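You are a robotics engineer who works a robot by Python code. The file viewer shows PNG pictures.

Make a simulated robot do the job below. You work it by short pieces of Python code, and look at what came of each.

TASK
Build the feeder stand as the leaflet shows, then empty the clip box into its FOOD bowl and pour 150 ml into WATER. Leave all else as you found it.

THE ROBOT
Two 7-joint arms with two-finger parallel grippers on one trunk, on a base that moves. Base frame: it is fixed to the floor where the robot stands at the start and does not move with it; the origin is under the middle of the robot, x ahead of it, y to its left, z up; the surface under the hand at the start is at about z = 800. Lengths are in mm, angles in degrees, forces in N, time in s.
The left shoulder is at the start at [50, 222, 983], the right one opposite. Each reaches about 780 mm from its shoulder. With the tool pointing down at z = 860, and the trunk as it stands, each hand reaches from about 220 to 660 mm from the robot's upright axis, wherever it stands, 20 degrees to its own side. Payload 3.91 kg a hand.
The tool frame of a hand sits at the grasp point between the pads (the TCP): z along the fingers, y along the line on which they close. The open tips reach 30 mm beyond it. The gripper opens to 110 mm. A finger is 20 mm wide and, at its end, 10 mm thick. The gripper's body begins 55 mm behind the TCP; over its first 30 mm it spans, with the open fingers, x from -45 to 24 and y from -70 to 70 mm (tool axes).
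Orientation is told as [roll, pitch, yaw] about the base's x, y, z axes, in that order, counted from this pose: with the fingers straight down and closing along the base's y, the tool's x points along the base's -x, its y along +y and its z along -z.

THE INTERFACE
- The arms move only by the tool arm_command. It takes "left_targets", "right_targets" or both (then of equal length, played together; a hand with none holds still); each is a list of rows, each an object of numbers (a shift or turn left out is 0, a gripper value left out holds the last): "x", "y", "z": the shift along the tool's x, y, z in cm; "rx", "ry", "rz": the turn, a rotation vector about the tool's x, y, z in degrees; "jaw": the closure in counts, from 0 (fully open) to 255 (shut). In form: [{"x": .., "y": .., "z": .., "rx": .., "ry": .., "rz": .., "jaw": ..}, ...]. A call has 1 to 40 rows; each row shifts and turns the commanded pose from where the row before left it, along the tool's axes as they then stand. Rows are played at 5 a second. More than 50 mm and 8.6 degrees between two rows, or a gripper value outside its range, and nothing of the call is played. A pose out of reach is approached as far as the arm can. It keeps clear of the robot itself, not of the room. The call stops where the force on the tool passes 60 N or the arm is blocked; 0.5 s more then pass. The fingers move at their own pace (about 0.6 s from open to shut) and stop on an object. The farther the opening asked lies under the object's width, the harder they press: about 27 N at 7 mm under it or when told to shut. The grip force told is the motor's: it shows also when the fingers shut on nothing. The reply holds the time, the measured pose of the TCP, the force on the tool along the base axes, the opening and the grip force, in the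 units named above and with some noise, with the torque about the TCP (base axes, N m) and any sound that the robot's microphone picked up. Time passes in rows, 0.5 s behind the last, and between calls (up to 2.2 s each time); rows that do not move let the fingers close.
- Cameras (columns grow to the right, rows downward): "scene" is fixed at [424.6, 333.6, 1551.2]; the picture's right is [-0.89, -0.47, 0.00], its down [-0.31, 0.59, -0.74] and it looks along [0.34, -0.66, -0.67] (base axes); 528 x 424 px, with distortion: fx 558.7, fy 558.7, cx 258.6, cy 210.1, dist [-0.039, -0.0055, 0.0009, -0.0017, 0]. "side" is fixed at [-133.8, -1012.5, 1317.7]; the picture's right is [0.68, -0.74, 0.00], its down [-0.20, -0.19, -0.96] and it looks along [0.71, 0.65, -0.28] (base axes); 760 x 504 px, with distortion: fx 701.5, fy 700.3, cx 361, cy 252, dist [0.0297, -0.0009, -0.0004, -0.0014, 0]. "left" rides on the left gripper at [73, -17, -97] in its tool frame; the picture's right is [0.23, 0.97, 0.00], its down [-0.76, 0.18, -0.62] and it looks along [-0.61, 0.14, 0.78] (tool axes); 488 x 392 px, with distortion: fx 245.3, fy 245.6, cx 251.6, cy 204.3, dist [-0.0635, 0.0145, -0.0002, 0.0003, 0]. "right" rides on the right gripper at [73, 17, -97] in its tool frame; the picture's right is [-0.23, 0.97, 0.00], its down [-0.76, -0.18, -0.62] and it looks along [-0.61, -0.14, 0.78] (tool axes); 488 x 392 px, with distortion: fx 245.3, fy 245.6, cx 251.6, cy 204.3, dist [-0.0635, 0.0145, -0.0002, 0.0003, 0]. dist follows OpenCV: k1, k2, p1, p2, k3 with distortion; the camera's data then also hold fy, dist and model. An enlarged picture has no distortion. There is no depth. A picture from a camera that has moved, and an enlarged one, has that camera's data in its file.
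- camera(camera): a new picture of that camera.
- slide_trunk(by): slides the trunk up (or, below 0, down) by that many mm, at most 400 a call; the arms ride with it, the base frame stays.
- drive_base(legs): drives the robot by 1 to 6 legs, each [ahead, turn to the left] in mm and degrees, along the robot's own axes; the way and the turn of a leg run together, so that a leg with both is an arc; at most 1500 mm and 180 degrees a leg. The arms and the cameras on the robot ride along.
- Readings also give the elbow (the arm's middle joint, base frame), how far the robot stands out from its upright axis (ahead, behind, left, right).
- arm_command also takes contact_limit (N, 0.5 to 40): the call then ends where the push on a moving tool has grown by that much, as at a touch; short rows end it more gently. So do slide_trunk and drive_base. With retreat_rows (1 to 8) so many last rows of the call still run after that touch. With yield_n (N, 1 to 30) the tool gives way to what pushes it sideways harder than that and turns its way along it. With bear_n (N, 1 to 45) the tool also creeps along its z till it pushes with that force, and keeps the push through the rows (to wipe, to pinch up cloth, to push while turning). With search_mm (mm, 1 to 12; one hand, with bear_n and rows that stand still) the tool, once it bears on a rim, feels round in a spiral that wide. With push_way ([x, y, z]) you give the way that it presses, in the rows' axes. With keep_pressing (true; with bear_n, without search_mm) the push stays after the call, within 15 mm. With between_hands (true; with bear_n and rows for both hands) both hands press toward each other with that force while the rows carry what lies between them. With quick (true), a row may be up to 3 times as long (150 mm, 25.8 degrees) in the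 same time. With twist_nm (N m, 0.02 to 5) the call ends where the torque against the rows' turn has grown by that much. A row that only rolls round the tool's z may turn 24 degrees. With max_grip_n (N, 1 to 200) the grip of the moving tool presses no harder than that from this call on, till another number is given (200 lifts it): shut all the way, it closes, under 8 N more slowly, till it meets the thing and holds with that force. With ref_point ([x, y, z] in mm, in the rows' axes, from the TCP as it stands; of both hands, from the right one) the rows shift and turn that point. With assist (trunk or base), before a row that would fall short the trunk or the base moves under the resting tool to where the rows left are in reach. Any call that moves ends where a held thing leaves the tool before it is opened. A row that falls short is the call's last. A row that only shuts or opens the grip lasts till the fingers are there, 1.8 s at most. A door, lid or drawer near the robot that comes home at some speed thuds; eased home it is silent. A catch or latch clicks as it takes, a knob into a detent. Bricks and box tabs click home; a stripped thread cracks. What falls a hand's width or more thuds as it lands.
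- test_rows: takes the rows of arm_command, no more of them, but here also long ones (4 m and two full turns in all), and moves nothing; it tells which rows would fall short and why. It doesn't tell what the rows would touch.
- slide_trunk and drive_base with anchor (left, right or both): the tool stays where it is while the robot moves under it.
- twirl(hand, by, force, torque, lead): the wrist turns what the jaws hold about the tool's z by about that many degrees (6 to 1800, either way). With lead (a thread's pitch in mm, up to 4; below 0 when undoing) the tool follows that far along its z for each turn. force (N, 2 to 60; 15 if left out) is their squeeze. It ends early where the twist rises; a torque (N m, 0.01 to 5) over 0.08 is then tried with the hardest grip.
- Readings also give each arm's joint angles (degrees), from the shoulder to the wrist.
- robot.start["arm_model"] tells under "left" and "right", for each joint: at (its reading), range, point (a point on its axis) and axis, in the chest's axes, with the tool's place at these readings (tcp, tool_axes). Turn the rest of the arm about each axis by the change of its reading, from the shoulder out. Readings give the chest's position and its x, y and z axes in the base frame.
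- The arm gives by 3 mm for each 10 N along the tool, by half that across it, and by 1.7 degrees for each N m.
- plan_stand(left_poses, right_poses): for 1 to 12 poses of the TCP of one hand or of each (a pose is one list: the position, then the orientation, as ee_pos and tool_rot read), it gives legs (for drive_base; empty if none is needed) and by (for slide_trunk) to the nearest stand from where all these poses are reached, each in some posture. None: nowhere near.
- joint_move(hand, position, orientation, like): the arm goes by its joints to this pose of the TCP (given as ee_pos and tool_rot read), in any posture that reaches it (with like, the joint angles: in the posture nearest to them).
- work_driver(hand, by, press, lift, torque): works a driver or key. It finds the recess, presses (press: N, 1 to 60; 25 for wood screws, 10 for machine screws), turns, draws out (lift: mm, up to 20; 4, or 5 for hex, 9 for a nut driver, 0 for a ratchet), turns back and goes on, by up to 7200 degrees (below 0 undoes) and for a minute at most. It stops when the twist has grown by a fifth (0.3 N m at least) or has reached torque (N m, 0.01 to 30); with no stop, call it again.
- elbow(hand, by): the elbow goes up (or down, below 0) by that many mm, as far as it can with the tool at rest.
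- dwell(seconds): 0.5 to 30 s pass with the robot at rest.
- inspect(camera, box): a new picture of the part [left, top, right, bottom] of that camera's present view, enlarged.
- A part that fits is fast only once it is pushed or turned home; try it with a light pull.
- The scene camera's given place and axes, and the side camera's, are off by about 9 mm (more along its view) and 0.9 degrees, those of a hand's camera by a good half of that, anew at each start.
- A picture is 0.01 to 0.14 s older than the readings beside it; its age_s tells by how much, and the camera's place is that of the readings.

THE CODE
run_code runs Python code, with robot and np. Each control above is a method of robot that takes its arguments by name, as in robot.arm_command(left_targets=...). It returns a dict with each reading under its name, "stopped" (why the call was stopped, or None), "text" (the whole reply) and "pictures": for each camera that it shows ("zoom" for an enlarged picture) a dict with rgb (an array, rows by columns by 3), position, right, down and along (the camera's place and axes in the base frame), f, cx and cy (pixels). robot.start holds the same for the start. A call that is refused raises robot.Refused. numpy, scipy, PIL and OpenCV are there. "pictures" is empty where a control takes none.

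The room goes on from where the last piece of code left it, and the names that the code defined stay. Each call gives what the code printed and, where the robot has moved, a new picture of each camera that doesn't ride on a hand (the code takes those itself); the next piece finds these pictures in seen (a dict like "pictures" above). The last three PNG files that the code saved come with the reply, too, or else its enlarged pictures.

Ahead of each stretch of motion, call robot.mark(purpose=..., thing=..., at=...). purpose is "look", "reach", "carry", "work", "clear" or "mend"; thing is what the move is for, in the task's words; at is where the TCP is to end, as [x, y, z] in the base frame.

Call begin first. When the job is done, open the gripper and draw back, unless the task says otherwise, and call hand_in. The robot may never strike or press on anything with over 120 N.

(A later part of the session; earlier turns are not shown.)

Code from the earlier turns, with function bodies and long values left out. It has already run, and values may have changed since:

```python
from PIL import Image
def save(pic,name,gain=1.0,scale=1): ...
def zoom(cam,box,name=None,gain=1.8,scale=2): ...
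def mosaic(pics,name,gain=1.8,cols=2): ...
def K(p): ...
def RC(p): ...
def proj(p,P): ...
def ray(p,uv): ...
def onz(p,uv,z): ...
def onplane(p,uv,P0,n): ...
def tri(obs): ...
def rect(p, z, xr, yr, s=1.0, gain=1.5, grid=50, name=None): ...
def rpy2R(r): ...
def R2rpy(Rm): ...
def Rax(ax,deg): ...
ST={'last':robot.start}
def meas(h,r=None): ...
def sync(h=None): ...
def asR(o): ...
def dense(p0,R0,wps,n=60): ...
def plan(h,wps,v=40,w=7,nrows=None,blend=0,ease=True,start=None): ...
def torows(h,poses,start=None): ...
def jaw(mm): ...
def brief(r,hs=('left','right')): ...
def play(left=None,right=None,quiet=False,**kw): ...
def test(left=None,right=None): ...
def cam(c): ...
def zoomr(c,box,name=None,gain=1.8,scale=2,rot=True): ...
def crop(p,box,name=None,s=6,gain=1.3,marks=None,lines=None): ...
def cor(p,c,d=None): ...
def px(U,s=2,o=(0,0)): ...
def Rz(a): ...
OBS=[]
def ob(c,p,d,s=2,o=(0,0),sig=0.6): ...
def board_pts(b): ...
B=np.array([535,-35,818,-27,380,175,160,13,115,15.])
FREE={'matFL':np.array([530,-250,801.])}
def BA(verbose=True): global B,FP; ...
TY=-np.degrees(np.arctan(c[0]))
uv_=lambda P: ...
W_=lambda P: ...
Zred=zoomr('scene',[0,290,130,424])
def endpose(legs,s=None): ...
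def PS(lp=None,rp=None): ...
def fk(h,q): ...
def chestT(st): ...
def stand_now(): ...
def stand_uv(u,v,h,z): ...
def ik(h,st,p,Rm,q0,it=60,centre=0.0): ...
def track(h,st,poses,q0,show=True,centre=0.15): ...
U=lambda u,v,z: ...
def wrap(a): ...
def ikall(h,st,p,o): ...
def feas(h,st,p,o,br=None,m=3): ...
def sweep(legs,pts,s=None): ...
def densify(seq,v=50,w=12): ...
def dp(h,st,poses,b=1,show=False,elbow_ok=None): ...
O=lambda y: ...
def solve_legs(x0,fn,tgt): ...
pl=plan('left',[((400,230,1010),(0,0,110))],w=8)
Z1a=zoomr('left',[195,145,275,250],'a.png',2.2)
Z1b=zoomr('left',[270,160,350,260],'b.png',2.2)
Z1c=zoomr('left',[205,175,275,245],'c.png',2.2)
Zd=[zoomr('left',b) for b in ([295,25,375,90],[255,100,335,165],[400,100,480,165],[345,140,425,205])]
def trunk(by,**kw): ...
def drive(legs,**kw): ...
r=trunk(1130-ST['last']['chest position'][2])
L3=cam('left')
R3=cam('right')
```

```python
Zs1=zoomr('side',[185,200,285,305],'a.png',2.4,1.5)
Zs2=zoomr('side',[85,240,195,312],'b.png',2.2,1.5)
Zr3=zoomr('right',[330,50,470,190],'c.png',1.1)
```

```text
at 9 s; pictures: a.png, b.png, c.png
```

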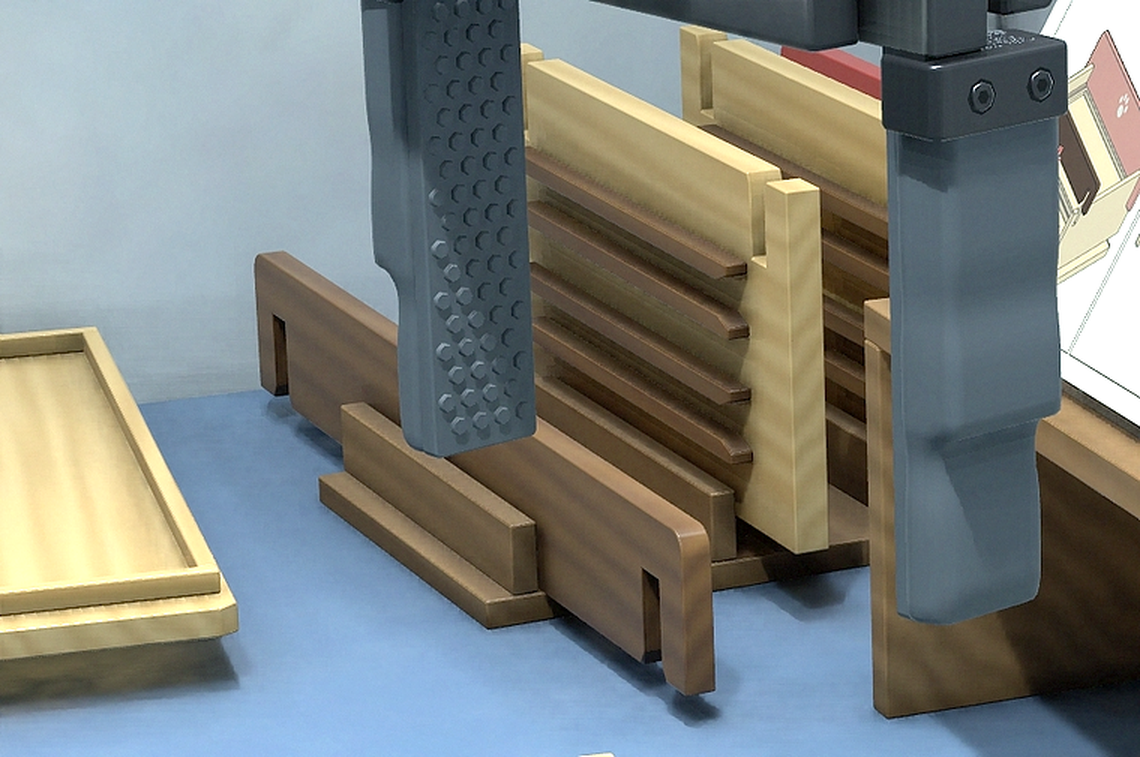

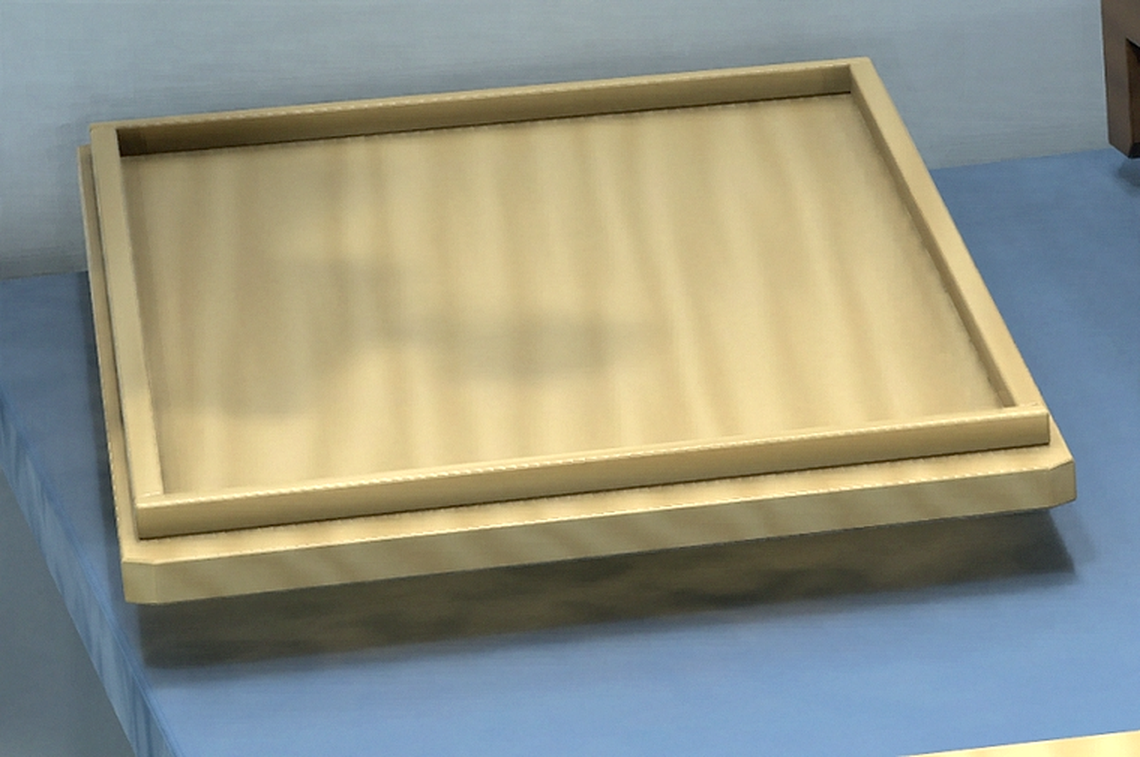

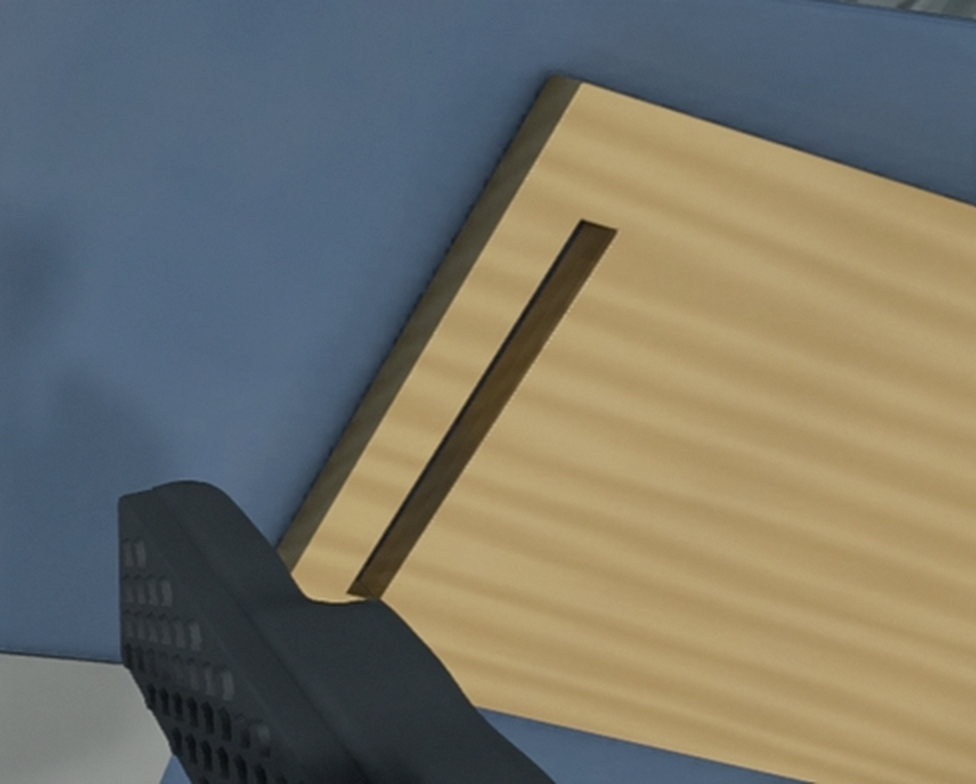

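```python
Zd3=zoomr('left',[0,0,170,190],'a.png',1.5)
Zr4=zoomr('right',[195,170,325,265],'b.png',1.4)
Zs3=zoomr('side',[140,295,320,425],'c.png',1.6,1.5)
```

```text
at 9 s; pictures: a.png, b.png, c.png
```

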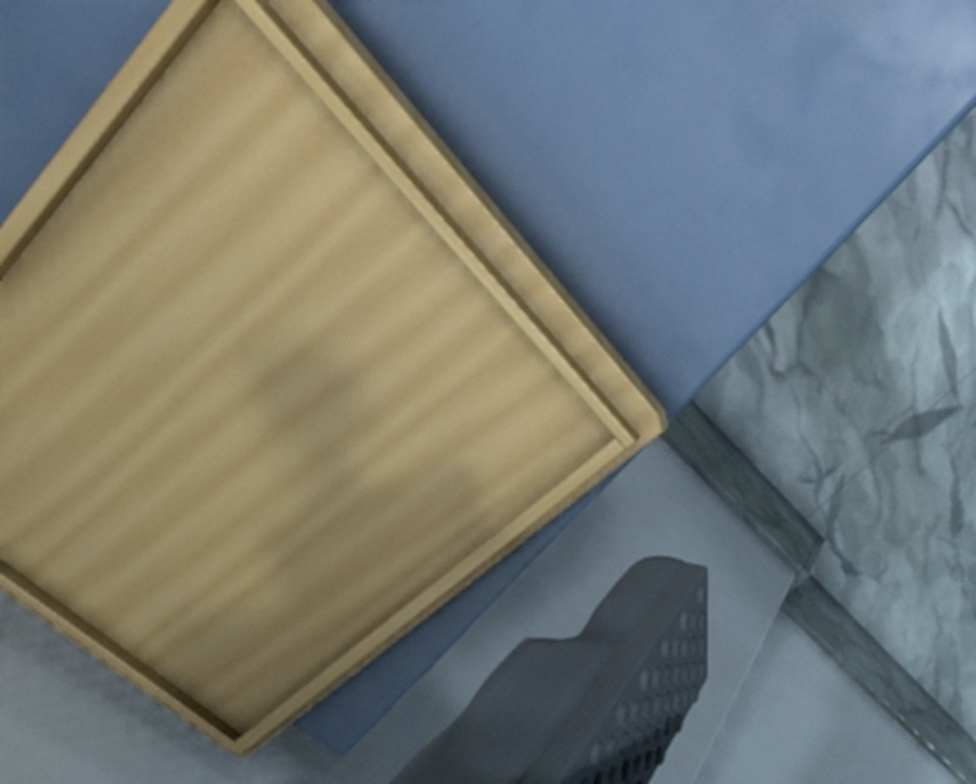

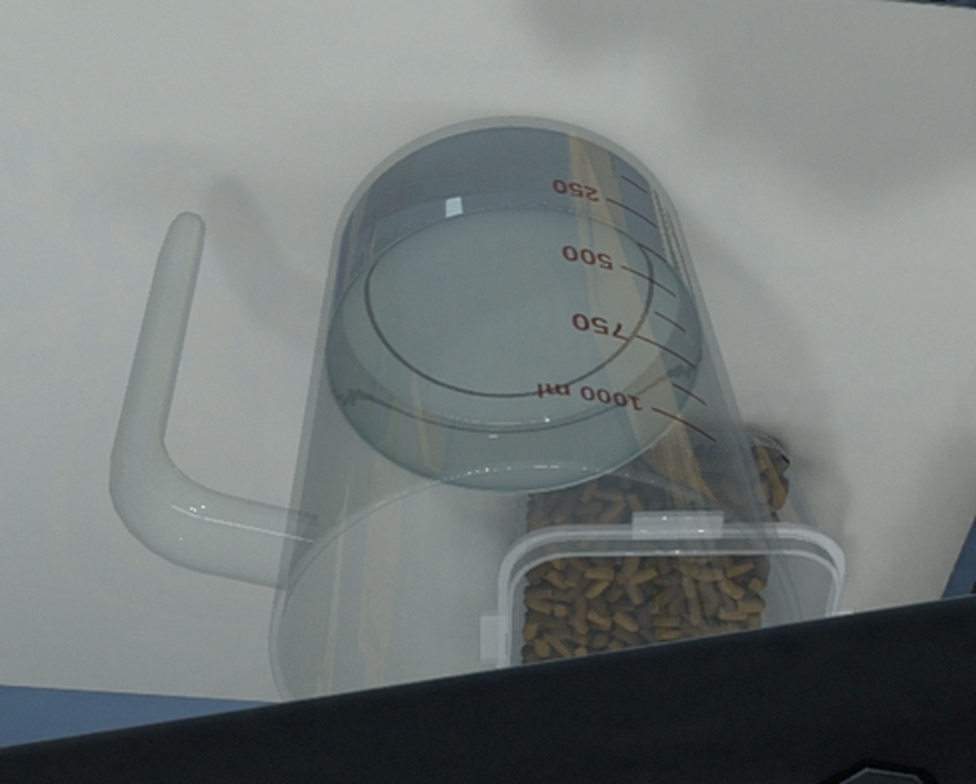

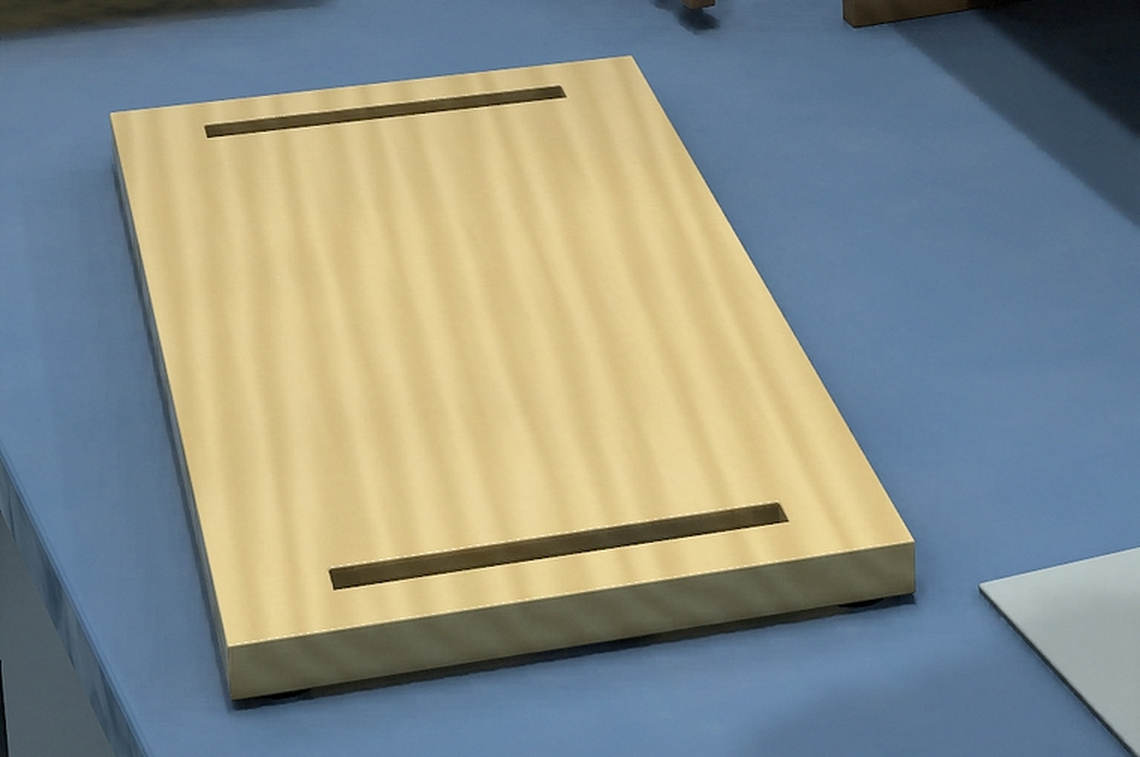

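```python
mosaic(Zd,'m.png',1.5); im=Image.open('m.png'); im.resize((im.width*3//2,im.height*3//2),Image.LANCZOS).save('m.png')
```

```text
at 9 s; pictures: m.png
```

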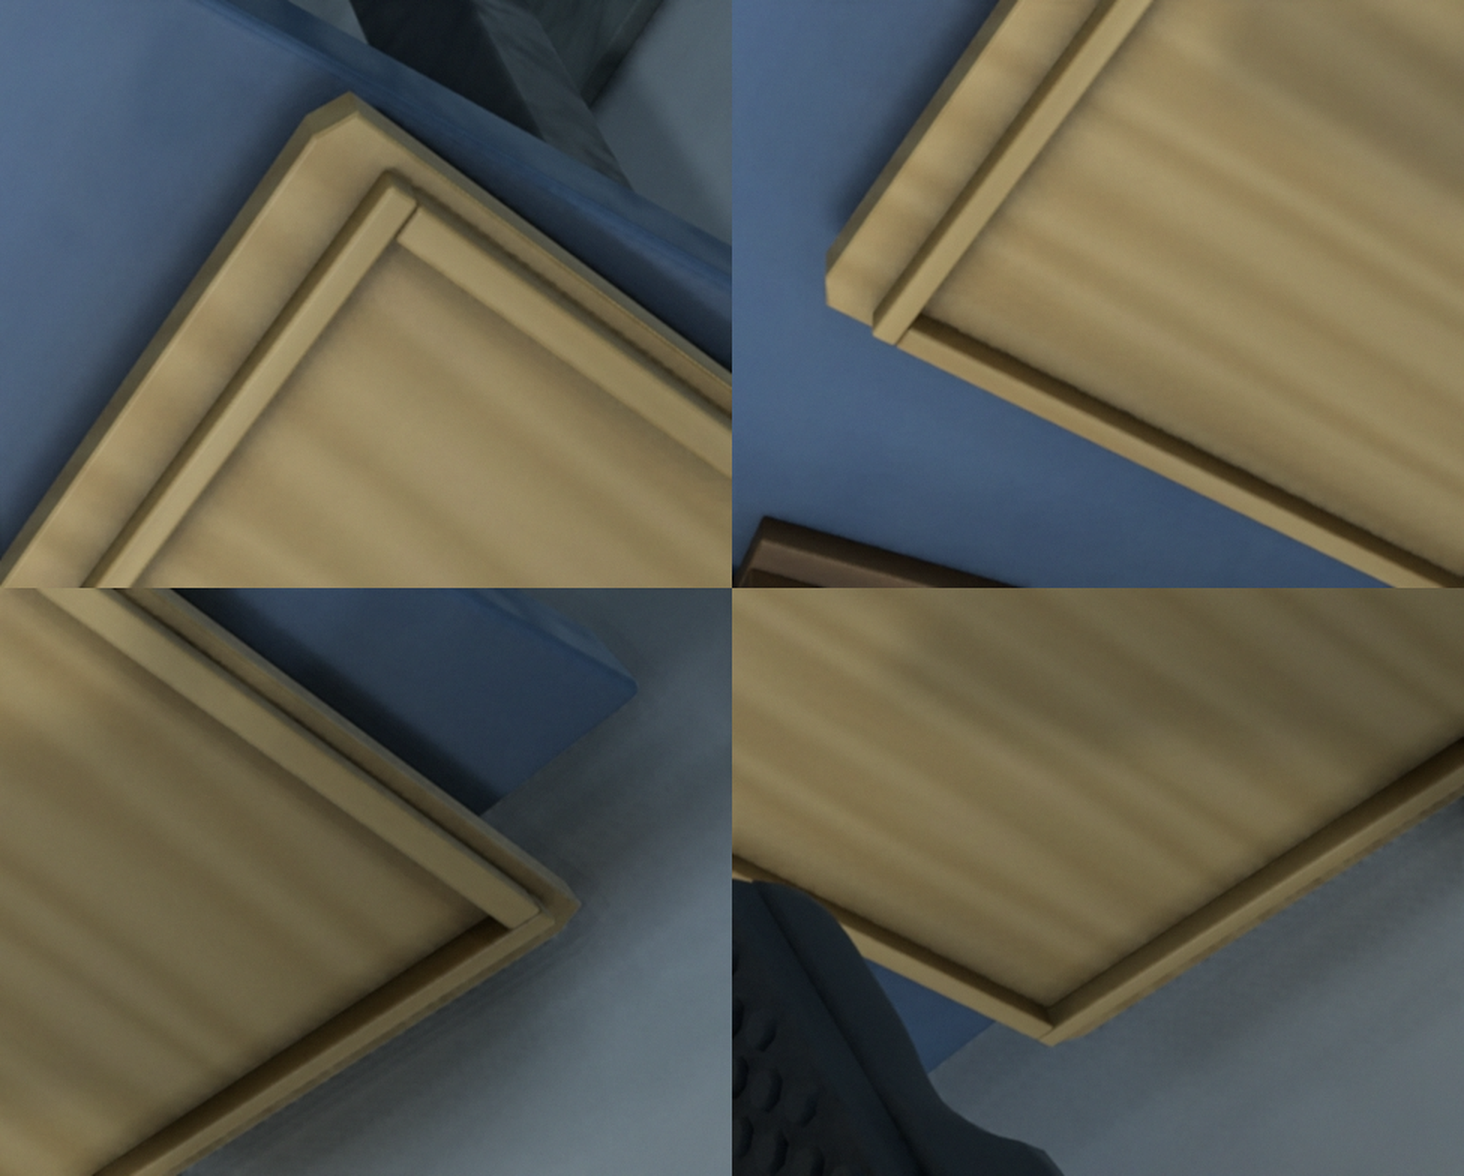

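```python
ob('side',Zs3,{'bFL':(110,113),'bBL':(632,56),'bBR':(915,541),'bFR':(227,647),'bFRb':(231,699),'bBRb':(915,593),'sLFo':(204,126),'sLFi':(207,138),'sLBo':(561,85),'sLBi':(567,97),'sRFi':(329,570),'sRFo':(334,590),'sRBi':(779,502),'sRBo':(789,521),'matFL':(979,584)},s=1.5,sig=1.0)
ob('right',Zr3,{'bFR':(582,82),'sRFo':(581,220),'sRFi':(618,230),'sRBo':(346,594)},sig=0.8)
ob('side',Zs1,{'s1TRf':(784,193),'s1TRb':(820,188),'s1BRf':(796,554),'rBRf':(686,696),'kFRb':(487,629),'kFLb':(320,502),'legR':(887,718),'legL':(874,707)},s=1.5,sig=1.0)
ob('left',Z1a,{'s1BRf':(440,294),'s1TRf':(391,605),'s1TRb':(382,626),'rBRf':(259,53),'kFRb':(659,92),'legR':(163,139),'legL':(196,148),'redBRf':(175,448)},sig=1.0)
ob('left',Z1b,{'kFLb':(571,117)},sig=1.0)
ob('scene',Zred,{'redBRf':(217,541)},sig=1.0)
ob('side',Zs2,{'dFR':(137,507),'dBR':(1049,412),'dBL':(868,57),'dFL':(90,125),'dFRi':(163,493),'dBRi':(1019,404),'dBLi':(851,65),'dFLi':(117,127)},s=1.5,sig=1.2)
ob('left',Zd[0],{'dFR':(394,187),'dFRi':(399,238)},s=1.5,sig=1.2); ob('left',Zd[1],{'dBR':(141,334),'dBRi':(180,327)},s=1.5,sig=1.2)
ob('left',Zd[2],{'dFL':(555,332),'dFLi':(511,341)},s=1.5,sig=1.2); ob('left',Zd[3],{'dBL':(319,458),'dBLi':(321,439)},s=1.5,sig=1.2)
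ob('left',Zd3,{'dFR':(632,444),'dFL':(241,753),'dFRi':(614,438)},sig=1.2)
def initfree():
    bp=board_pts(B)
    for k in set(o[2] for o in OBS):
        if k not in bp and k not in FREE: FREE[k]=tri([(cor(p,c),uv) for c,p,kk,uv,s in OBS if kk==k])[0]
initfree()
import io,contextlib
with contextlib.redirect_stdout(io.StringIO()) as f: BA()
o=f.getvalue().split('\n'); print('\n'.join(l for l in o if not l.startswith('{')))
for k in sorted(FREE): print(k,uv_(FREE[k]))
```

```text
left [ 0.21 -0.07 -0.45 -3.27  4.18 -7.66] +- [0.12 0.09 0.08 0.39 0.56 1.05]
right [-0.04 -0.44 -0.22  3.49 -0.01 -0.64] +- [0.17 0.18 0.13 0.57 0.68 1.14]
scene [-0.61  0.1   0.13 -1.1  -2.8   2.31] +- [0.37 0.34 0.27 5.86 6.44 3.02]
side [-0.16  0.31  0.45  0.65 -4.84 -0.96] +- [0.11 0.09 0.1  1.67 2.38 4.  ]
B [531.97 -32.38 817.2  -26.79 399.27 179.58 171.39  12.44 120.75  15.21] +- [0.5  0.5  1.1  0.07 0.58 0.66 0.23 0.31 0.46 0.76]
FP [ 9.64 55.77 30.26]
cost 20.184688932566836 223
left bFL [ 0.4 -0.4]; left bBL [-0.5  0.5]; left sLFi [0.3 0.3]; left sLFo [-0.3 -0.2]; left sLBo [0.  0.3]; left sLBi [0.3 0. ]; scene bBR [-0.4 -0.2]; scene bFR [0.4 0.1]; scene sRBo [-0.4  0.5]; scene sRBi [0.5 0.1]; scene sRFi [-0.2 -0.1]; scene sRFo [-0.6 -0.3]; scene matFL [ 0.8 -0.1]; side bFL [0.3 1.6]; side bFR [0.  1.1]; side sRFi [0.2 0.1]; side sRFo [ 0.2 -0.1]; side sRBi [-0.6 -0.6]; side sRBo [-0.9 -0.5]; side sLFo [0.5 1. ]; side sLFi [0.9 1.1]; side matFL [-3.8  1.3]; side bFRb [-0.5  0.3]; left bFR [-0.1  0.1]; left bBR [ 0.  -0.2]; left sRFo [ 0.  -0.5]; left sRFi [ 0.2 -0.2]; left sRBi [0.  0.4]; left sRBo [-0.6  0.7]; left matFL [-0.   0.5]; side bFL [0.4 1.2]; side bBL [ 0.  -0.4]; side bBR [-0.9 -1.2]; side bFR [0.3 0.1]; side bFRb [0.4 1.2]; side bBRb [-0.  -1.8]; side sLFo [0.7 0.4]; side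 sLFi [1.1 0.8]; side sLBo [-0.4  0.3]; side sLBi [-0.3  0.2]; side sRFi [-0.1 -0.3]; side sRFo [0.4 0.3]; side sRBi [-0.8 -0.5]; side sRBo [-0.7 -0.2]; side matFL [0.7 1.2]; right bFR [0.2 0.6]; right sRFo [-0.3 -0.3]; right sRFi [-0.2  0.3]; right sRBo [ 0.7 -0.9]; side s1TRf [ 0.1 -0.2]; side s1TRb [ 0.1 -0.3]; side s1BRf [ 0.2 -0.3]; side rBRf [ 0.4 -0.5]; side kFRb [ 0.9 -0.9]; side kFLb [ 0.3 -0.4]; side legR [ 0.6 -0.9]; side legL [ 0.2 -0.3]; left s1BRf [ 0.  -0.1]; left s1TRf [ 0.  -0.1]; left s1TRb [ 0.  -0.1]; left rBRf [ 0.  -0.1]; left kFRb [ 0.1 -0.3]; left legR [ 0.1 -0.3]; left legL [ 0.  -0.1]; left redBRf [-0.  0.]; left kFLb [ 0.  -0.1]; scene redBRf [-0.  0.]; side dFR [-0.4 -0.7]; side dBR [-0.5  0.5]; side dBL [ 0.2 -0.2]; side dFL [-0.5 -0.2]; side dFRi [-0.9 -0.1]; side dBRi [-1.7  1.5]; side dBLi [-0.6  0.6]; side dFLi [-0.8  0.3]; left dFR [0.6 0.4]; left dFRi [0.4 0.4]; left dBR [-0.   0.1]; left dBRi [-0.1  0.3]; left dFL [-0.1 -0.3]; left dFLi [-0.1  0.1]; left dBL [ 0. -0.]; left dBLi [-0.   0.1]; left dFR [ 1.8 -2.6]; left dFL [-0.5  0.2]; left dFRi [ 1.4 -0.9]; left fing [0.6 0.6]; left fing [-1.   1.1]; left fing [-2.3 -0.4]; left fing [-0.4 -4. ]; right fing [-0.   0.3]; right fing [-0.5 -1.1]; right fing [-0.3 -1.4]; right fing [0.6 2.9]; side fing [ 0.6 -0.3]; side fing [-0.1 -1.9]; side fing [ 0.9 -0.6]; side fing [ 1.2 -1.2]

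dBL [589.7 797.9 834.7]
dBLi [584.1 793.2 834.2]
dBR [558.  496.8 834. ]
dBRi [552.9 503.5 834.2]
dFL [408.1 816.6 835.4]
dFLi [413.3 810.7 835.5]
dFR [376.6 516.4 834.9]
dFRi [382.3 521.7 835.2]
kFLb [634.2 667.  798.6]
kFRb [645.  507.2 799.2]
legL [728.6 382.4 798.7]
legR [729.  372.  798.7]
matFL [593.7 -67.7 800.2]
rBRf [671.8 391.6 808.5]
redBRf [879.3 406.4 809.3]
s1BRf [736.1 469.  822. ]
s1TRb [747.8 468.5 941.8]
s1TRf [735.4 467.6 941.7]
at 9 s; pictures: none, as the robot has not moved
```

```python
za,zb,zc=cor(Z1a,'left'),cor(Z1b,'left'),cor(Z1c,'left'); zs1=cor(Zs1,'side')
a=onz(zb,px((599,685)),941.7)[0]; b=onz(zb,px((584,701)),941.7)[0]; c=onz(zb,px((558,367)),822)[0]
print('s1TLf',uv_(a),'s1TLb',uv_(b),'s1BLf',uv_(c))
d=a-FREE['s1TRf']; print('len',np.linalg.norm(d),'dir',np.degrees(np.arctan2(d[1],d[0])), 'centre',(a+b+FREE['s1TRf']+FREE['s1TRb'])/4)
d2=c-FREE['s1BRf']; print('len',np.linalg.norm(d2),'dir',np.degrees(np.arctan2(d2[1],d2[0])))
t=d/np.linalg.norm(d); n=np.array([t[1],-t[0],0]); P0=FREE['s1TRf']
def onside(p,U_,off=0,s=2): 
    X=onplane(p,px(U_,s),P0+n*off,n); return np.c_[(X-P0)@t,X[:,2]]
print('notch R bottom',onside(zc,[(386,469),(443,481)]),'mouth',onside(zc,[(361,588),(438,604)]))
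print('notch L bottom',onside(zb,[(511,586),(543,591)]))
print('ribs (side cam) root at right end',onside(zs1,[(746,264),(746,274),(748,326),(748,336),(751,390),(751,401),(752,452),(752,462)],s=1.5))
print('side2 BR',uv_(onz(za,px((391,415)),822)),'side2 TL',uv_(onz(zs1,px((680,27),1.5),941.7)))
for u in (760,820):
    PS([list(U(u,600,1250))+[0,0,75],list(U(u,600,1300))+[0,0,75]])
```

```text
s1TLf [719.9 716.2 941.7] s1TLb [731.  718.5 941.7] s1BLf [719.4 717.2 822. ]
len 249.10380750791026 dir 74.35942855820394 centre [887.7 318.4 941.7]
len 248.7508430307792 dir 74.63488457241175
notch R bottom [[ 16.9 913.8]
 [ 28.6 913.6]] mouth [[ 14.9 941.8]
 [ 30.2 941.7]]
notch L bottom [[222.2 913.4]
 [233.5 912.7]]
ribs (side cam) root at right end [[ 32.5 911.2]
 [ 32.8 907.8]
 [ 32.6 890.5]
 [ 32.9 887.1]
 [ 32.  869.2]
 [ 32.3 865.4]
 [ 32.9 848. ]
 [ 33.2 844.5]]
side2 BR [[806.3 472.7 822. ]] side2 TL [[789.  721.2 941.7]]
legs: [[0.0, 36.9], [375.0, 0.0], [0.0, -66.9]]
by: 100.0
   -> uv [209.9 313.2] rel heading -10.7
legs: None
by: None
at 9 s; pictures: scene, side
```

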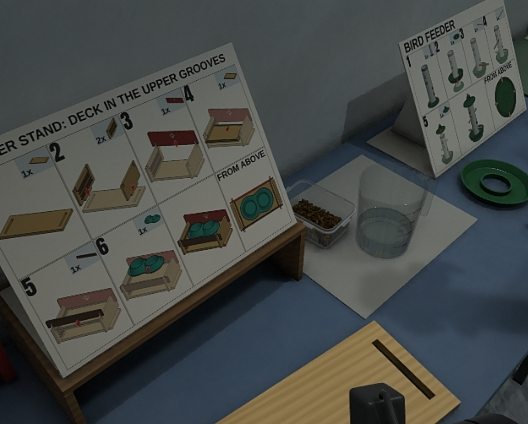

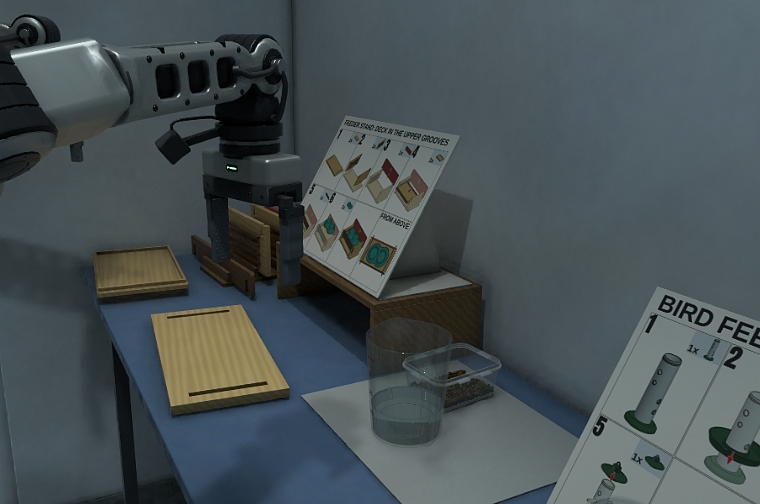

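```python
tgt=stand_uv(200,260,-24,1130)
legs=solve_legs([42,205,-87],lambda x:[[20,x[0]],[x[1],0],[100,x[2]]],tgt); print(legs)
robot.mark(purpose='reach',thing='side panel in the rack',at=[float(a) for a in U(583,483,1155)])
r=drive([legs[0],legs[1],[legs[2][0]*0.7,legs[2][1]*0.7]])
L4=cam('left'); R4=cam('right'); save(L4,'a.png',1.4,2); save(R4,'b.png',1.4,2)
```

```text
[[20.0, 45.7], [235.9, 0.0], [100.0, -89.0]]
t 15.6 stopped: None base [246.7, 200.0, -14.4] chest z 1126.8
  left [689.9, 324.0, 1156.4] [0.0, 0.3, 95.3] F [0.4, 0.2, -0.1] T [0.03, 0.0, 0.05] w 110.0 0.0 
     q [141.6, 46.3, -116.5, 98.5, -54.8, 98.3, -23.7] elb [538.6, 561.6, 1293.5]
  right [456.9, -289.1, 1121.0] [0.0, 0.0, -14.4] F [-0.8, -0.7, -0.3] T [0.03, -0.01, 0.02] w 110.2 0.1 
     q [9.4, 120.0, 3.4, 105.2, 122.3, -94.4, 14.8] elb [172.7, -271.6, 1276.5]
  stand uv [167.2 270. ] 4.8 stands out [469.0, 293.0, 497.0, 548.0]
at 16 s; pictures: scene, side, a.png, b.png
```

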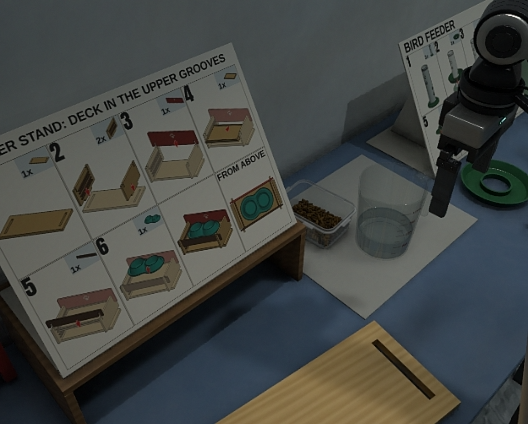

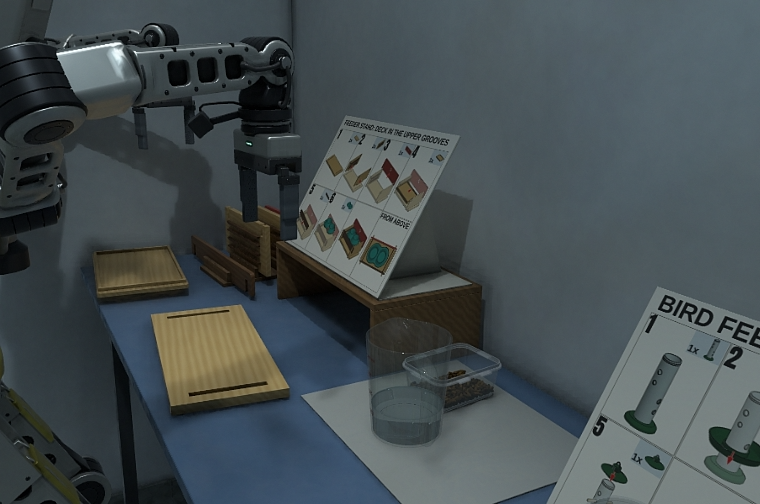

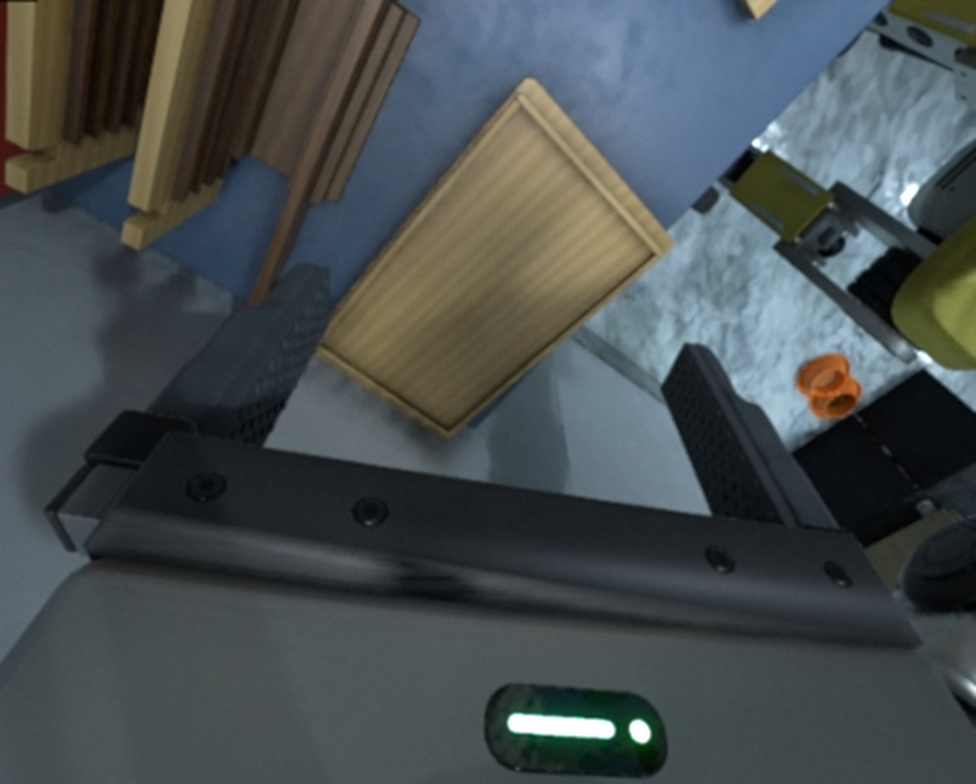

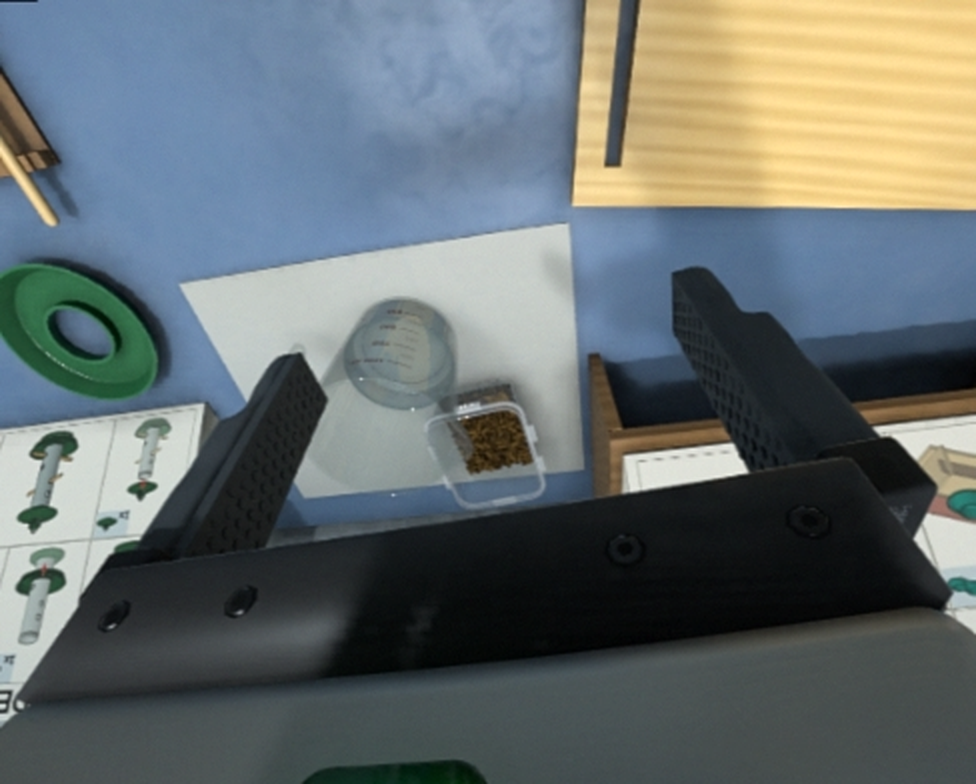

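```python
Zk=zoomr('left',[380,160,488,300],'a.png',2.2)
Zr5=zoomr('right',[150,135,290,265],'b.png',1.3)
Zl4=zoomr('left',[0,0,220,170],'c.png',1.5)
Zl4d=zoomr('left',[150,30,350,230]); Zr5b=zoomr('right',[260,0,380,130])
l4=cor(L4,'left'); r4=cor(R4,'right'); bp=board_pts(B)
print((proj(l4,[bp['bFL'],FREE['dFR'],FREE['dFL'],FREE['dBR'],FREE['dBL'],FREE['kFRb']])+.5)*2)
print((proj(r4,[bp['bBR'],bp['sRBo'],bp['sRBi'],FREE['matFL']])+.5)*2)
```

```text
[[755.8  18.9]
 [664.2 255.8]
 [449.7 439.1]
 [519.8  92.5]
 [310.8 347.3]
 [419.4  21.1]]
[[575.  208.3]
 [606.5 169. ]
 [622.7 169. ]
 [570.9 224.3]]
at 16 s; pictures: a.png, b.png, c.png
```

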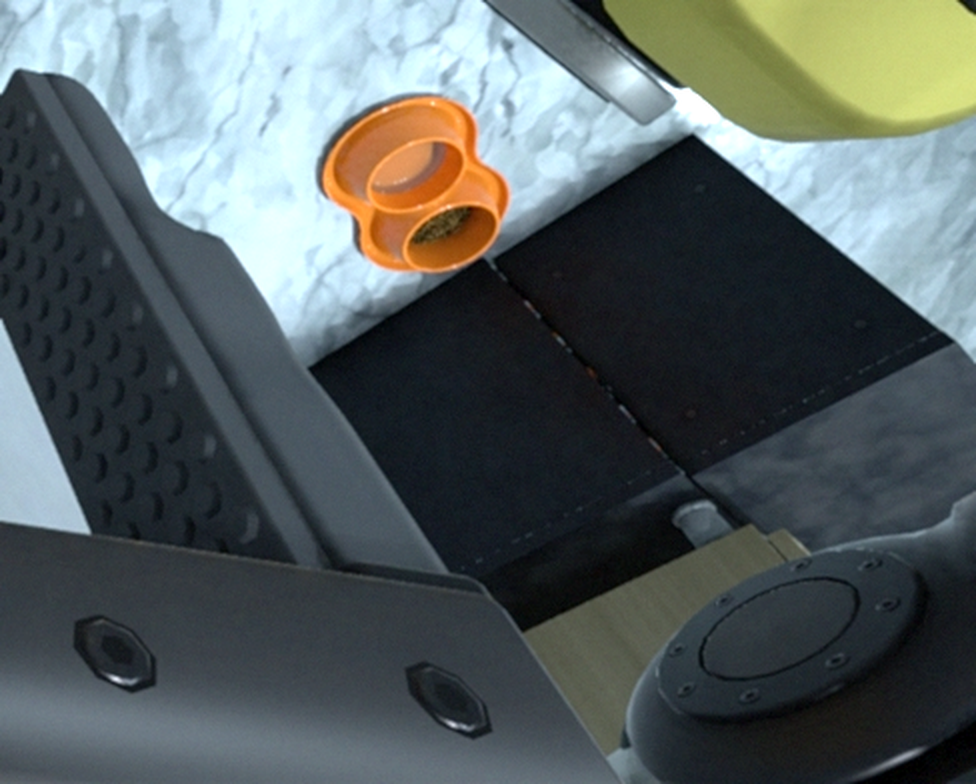

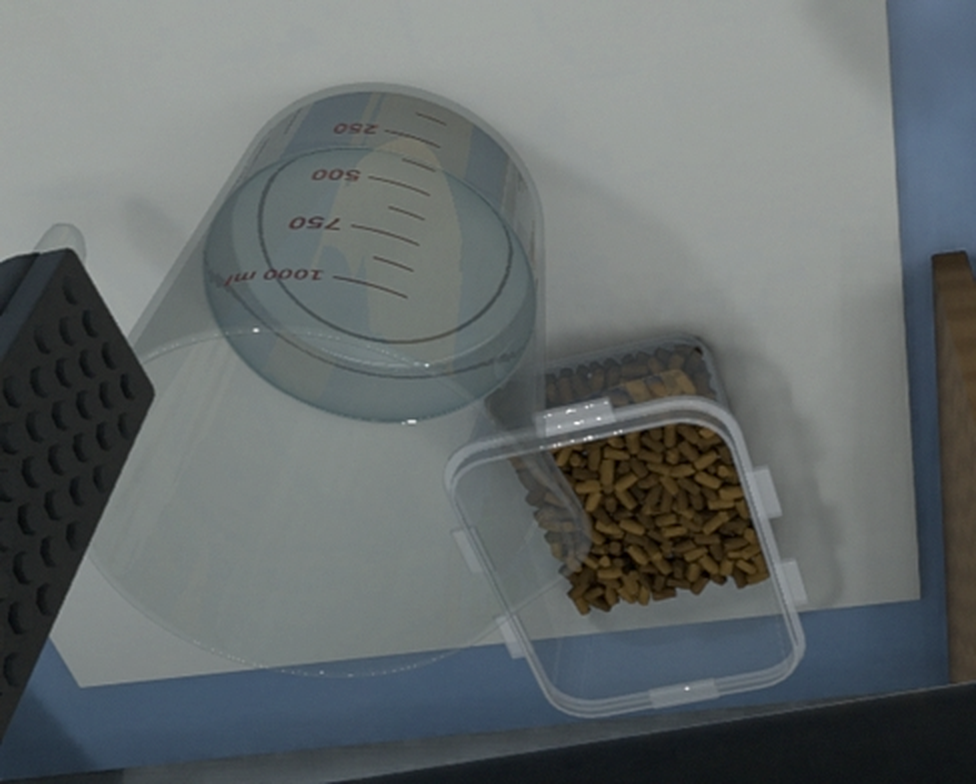

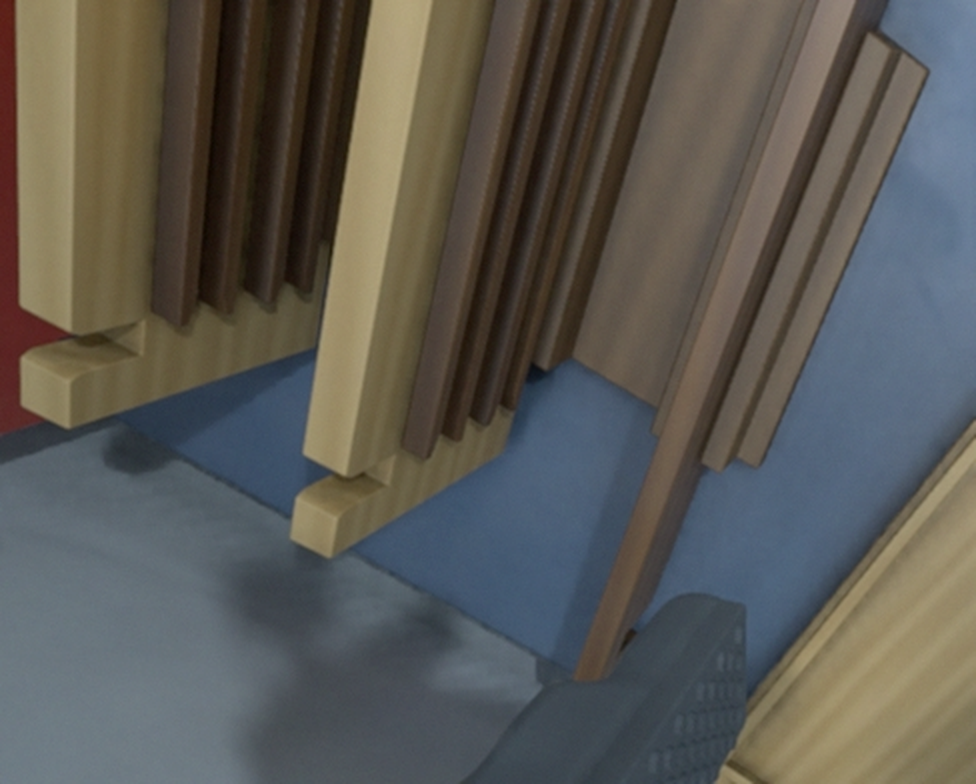

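```python
ob('left',Zl4,{'s1TLf':(330,558),'s1TLb':(290,537),'s2TLf':(69,428)},sig=1.2)
ob('left',Z1b,{'s1TLf':(599,685),'s1TLb':(584,701)},sig=1.0); ob('side',Zs1,{'s2TLf':(680,27)},s=1.5,sig=1.0)
initfree()
for k in ('s1TLf','s1TLb','s2TLf'): print(k,uv_(FREE[k]),tri([(cor(p,c),uv) for c,p,kk,uv,s in OBS if kk==k])[1])
robot.mark(purpose='reach',thing='side panel in the rack',at=[float(a) for a in U(660,310,1155)])
r=drive([[38,-28.8]])
L5=cam('left'); R5=cam('right'); save(L5,'a.png',1.4,2); save(R5,'b.png',1.4,2)
```

```text
s1TLf [716.7 714.2 943.9] [0.5, 0.5]
s1TLb [728.2 716.  943.3] [0.4, 0.4]
s2TLf [788.2 721.1 941.5] [0.8, 0.8]
t 17.5 stopped: None base [280.5, 183.4, -43.1] chest z 1127.7
  left [728.3, 76.2, 1155.1] [0.1, 0.2, 66.4] F [0.1, -0.7, -1.1] T [0.03, 0.0, 0.02] w 110.0 0.1 
     q [141.5, 46.4, -116.5, 98.5, -54.8, 98.3, -23.7] elb [710.1, 360.2, 1290.4]
  right [227.6, -349.2, 1121.9] [0.0, 0.0, -43.3] F [0.7, -0.4, -0.3] T [-0.03, -0.03, -0.02] w 110.2 0.1 
     q [9.4, 120.1, 3.5, 105.1, 122.4, -94.5, 14.8] elb [-16.1, -198.6, 1278.1]
  stand uv [204.6 265.5] -23.9 stands out [469.0, 293.0, 497.0, 548.0]
at 18 s; pictures: scene, side, a.png, b.png
```

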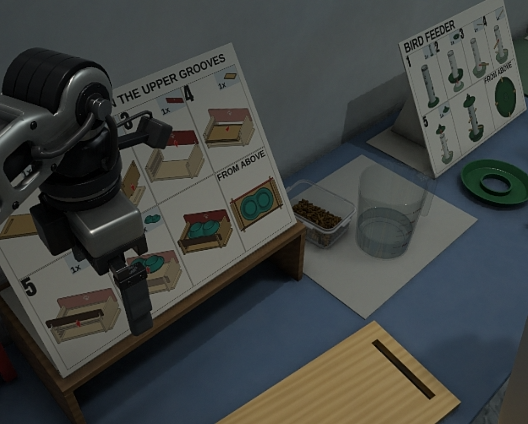

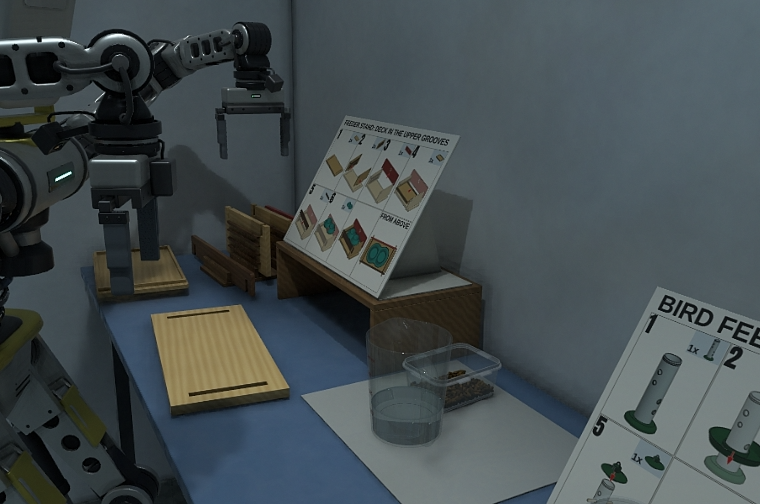

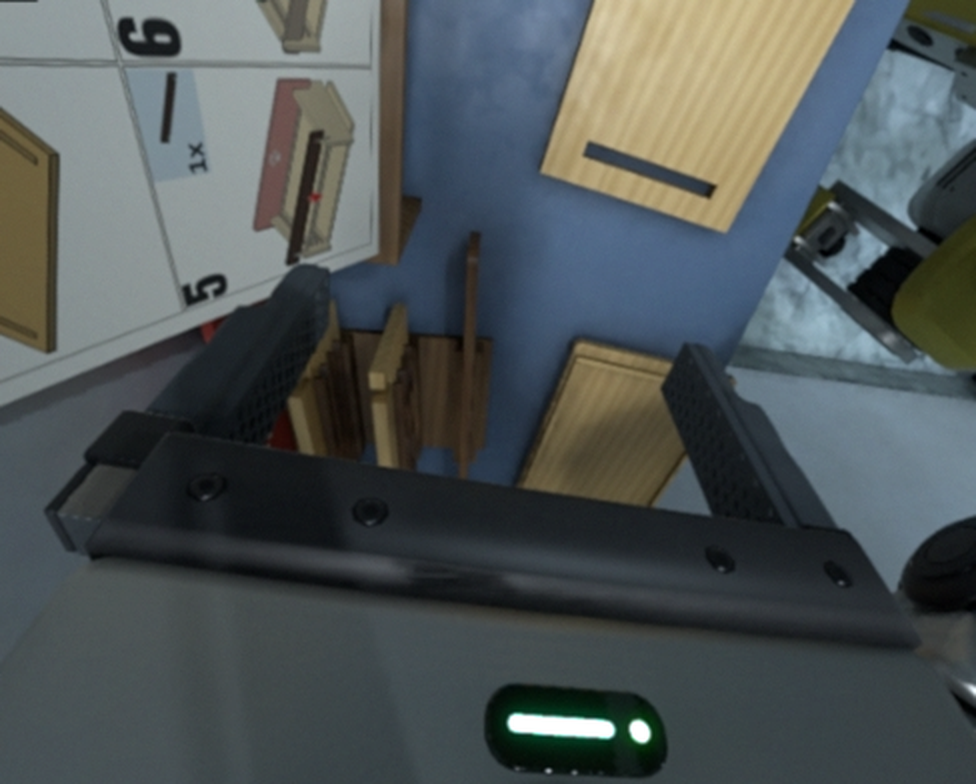

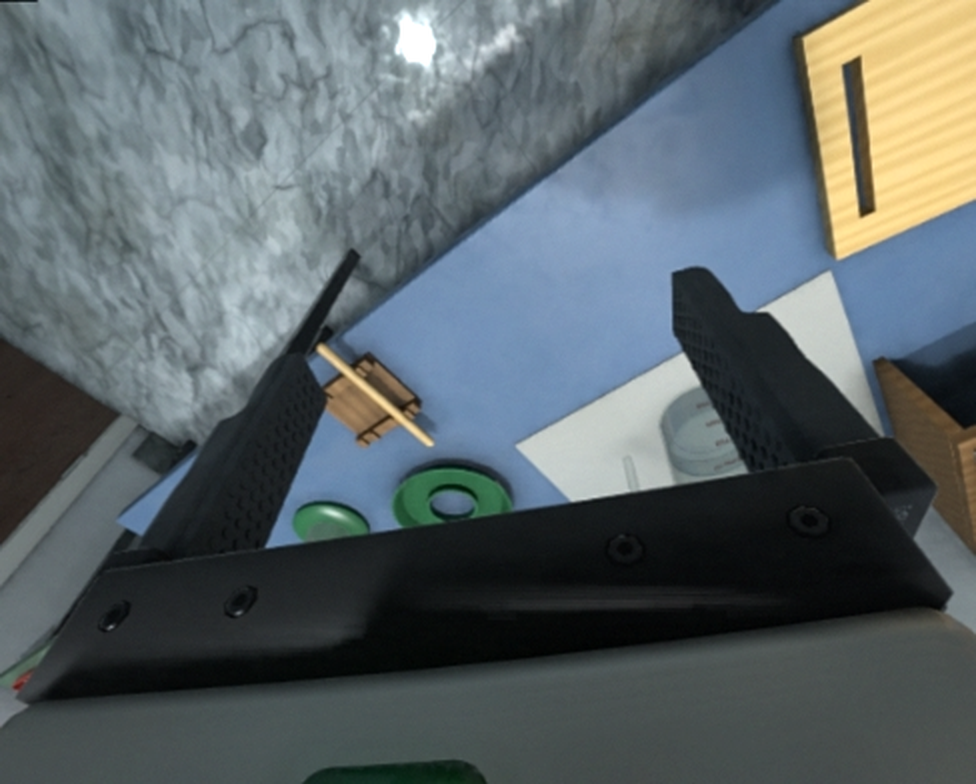

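```python
Zl5a=zoomr('left',[260,45,380,130],'a.png',1.1)
Zl5b=zoomr('left',[135,105,255,240],'b.png',1.8)
Zr6=zoomr('right',[370,10,488,145],'c.png',1.0)
```

```text
at 18 s; pictures: a.png, b.png, c.png
```

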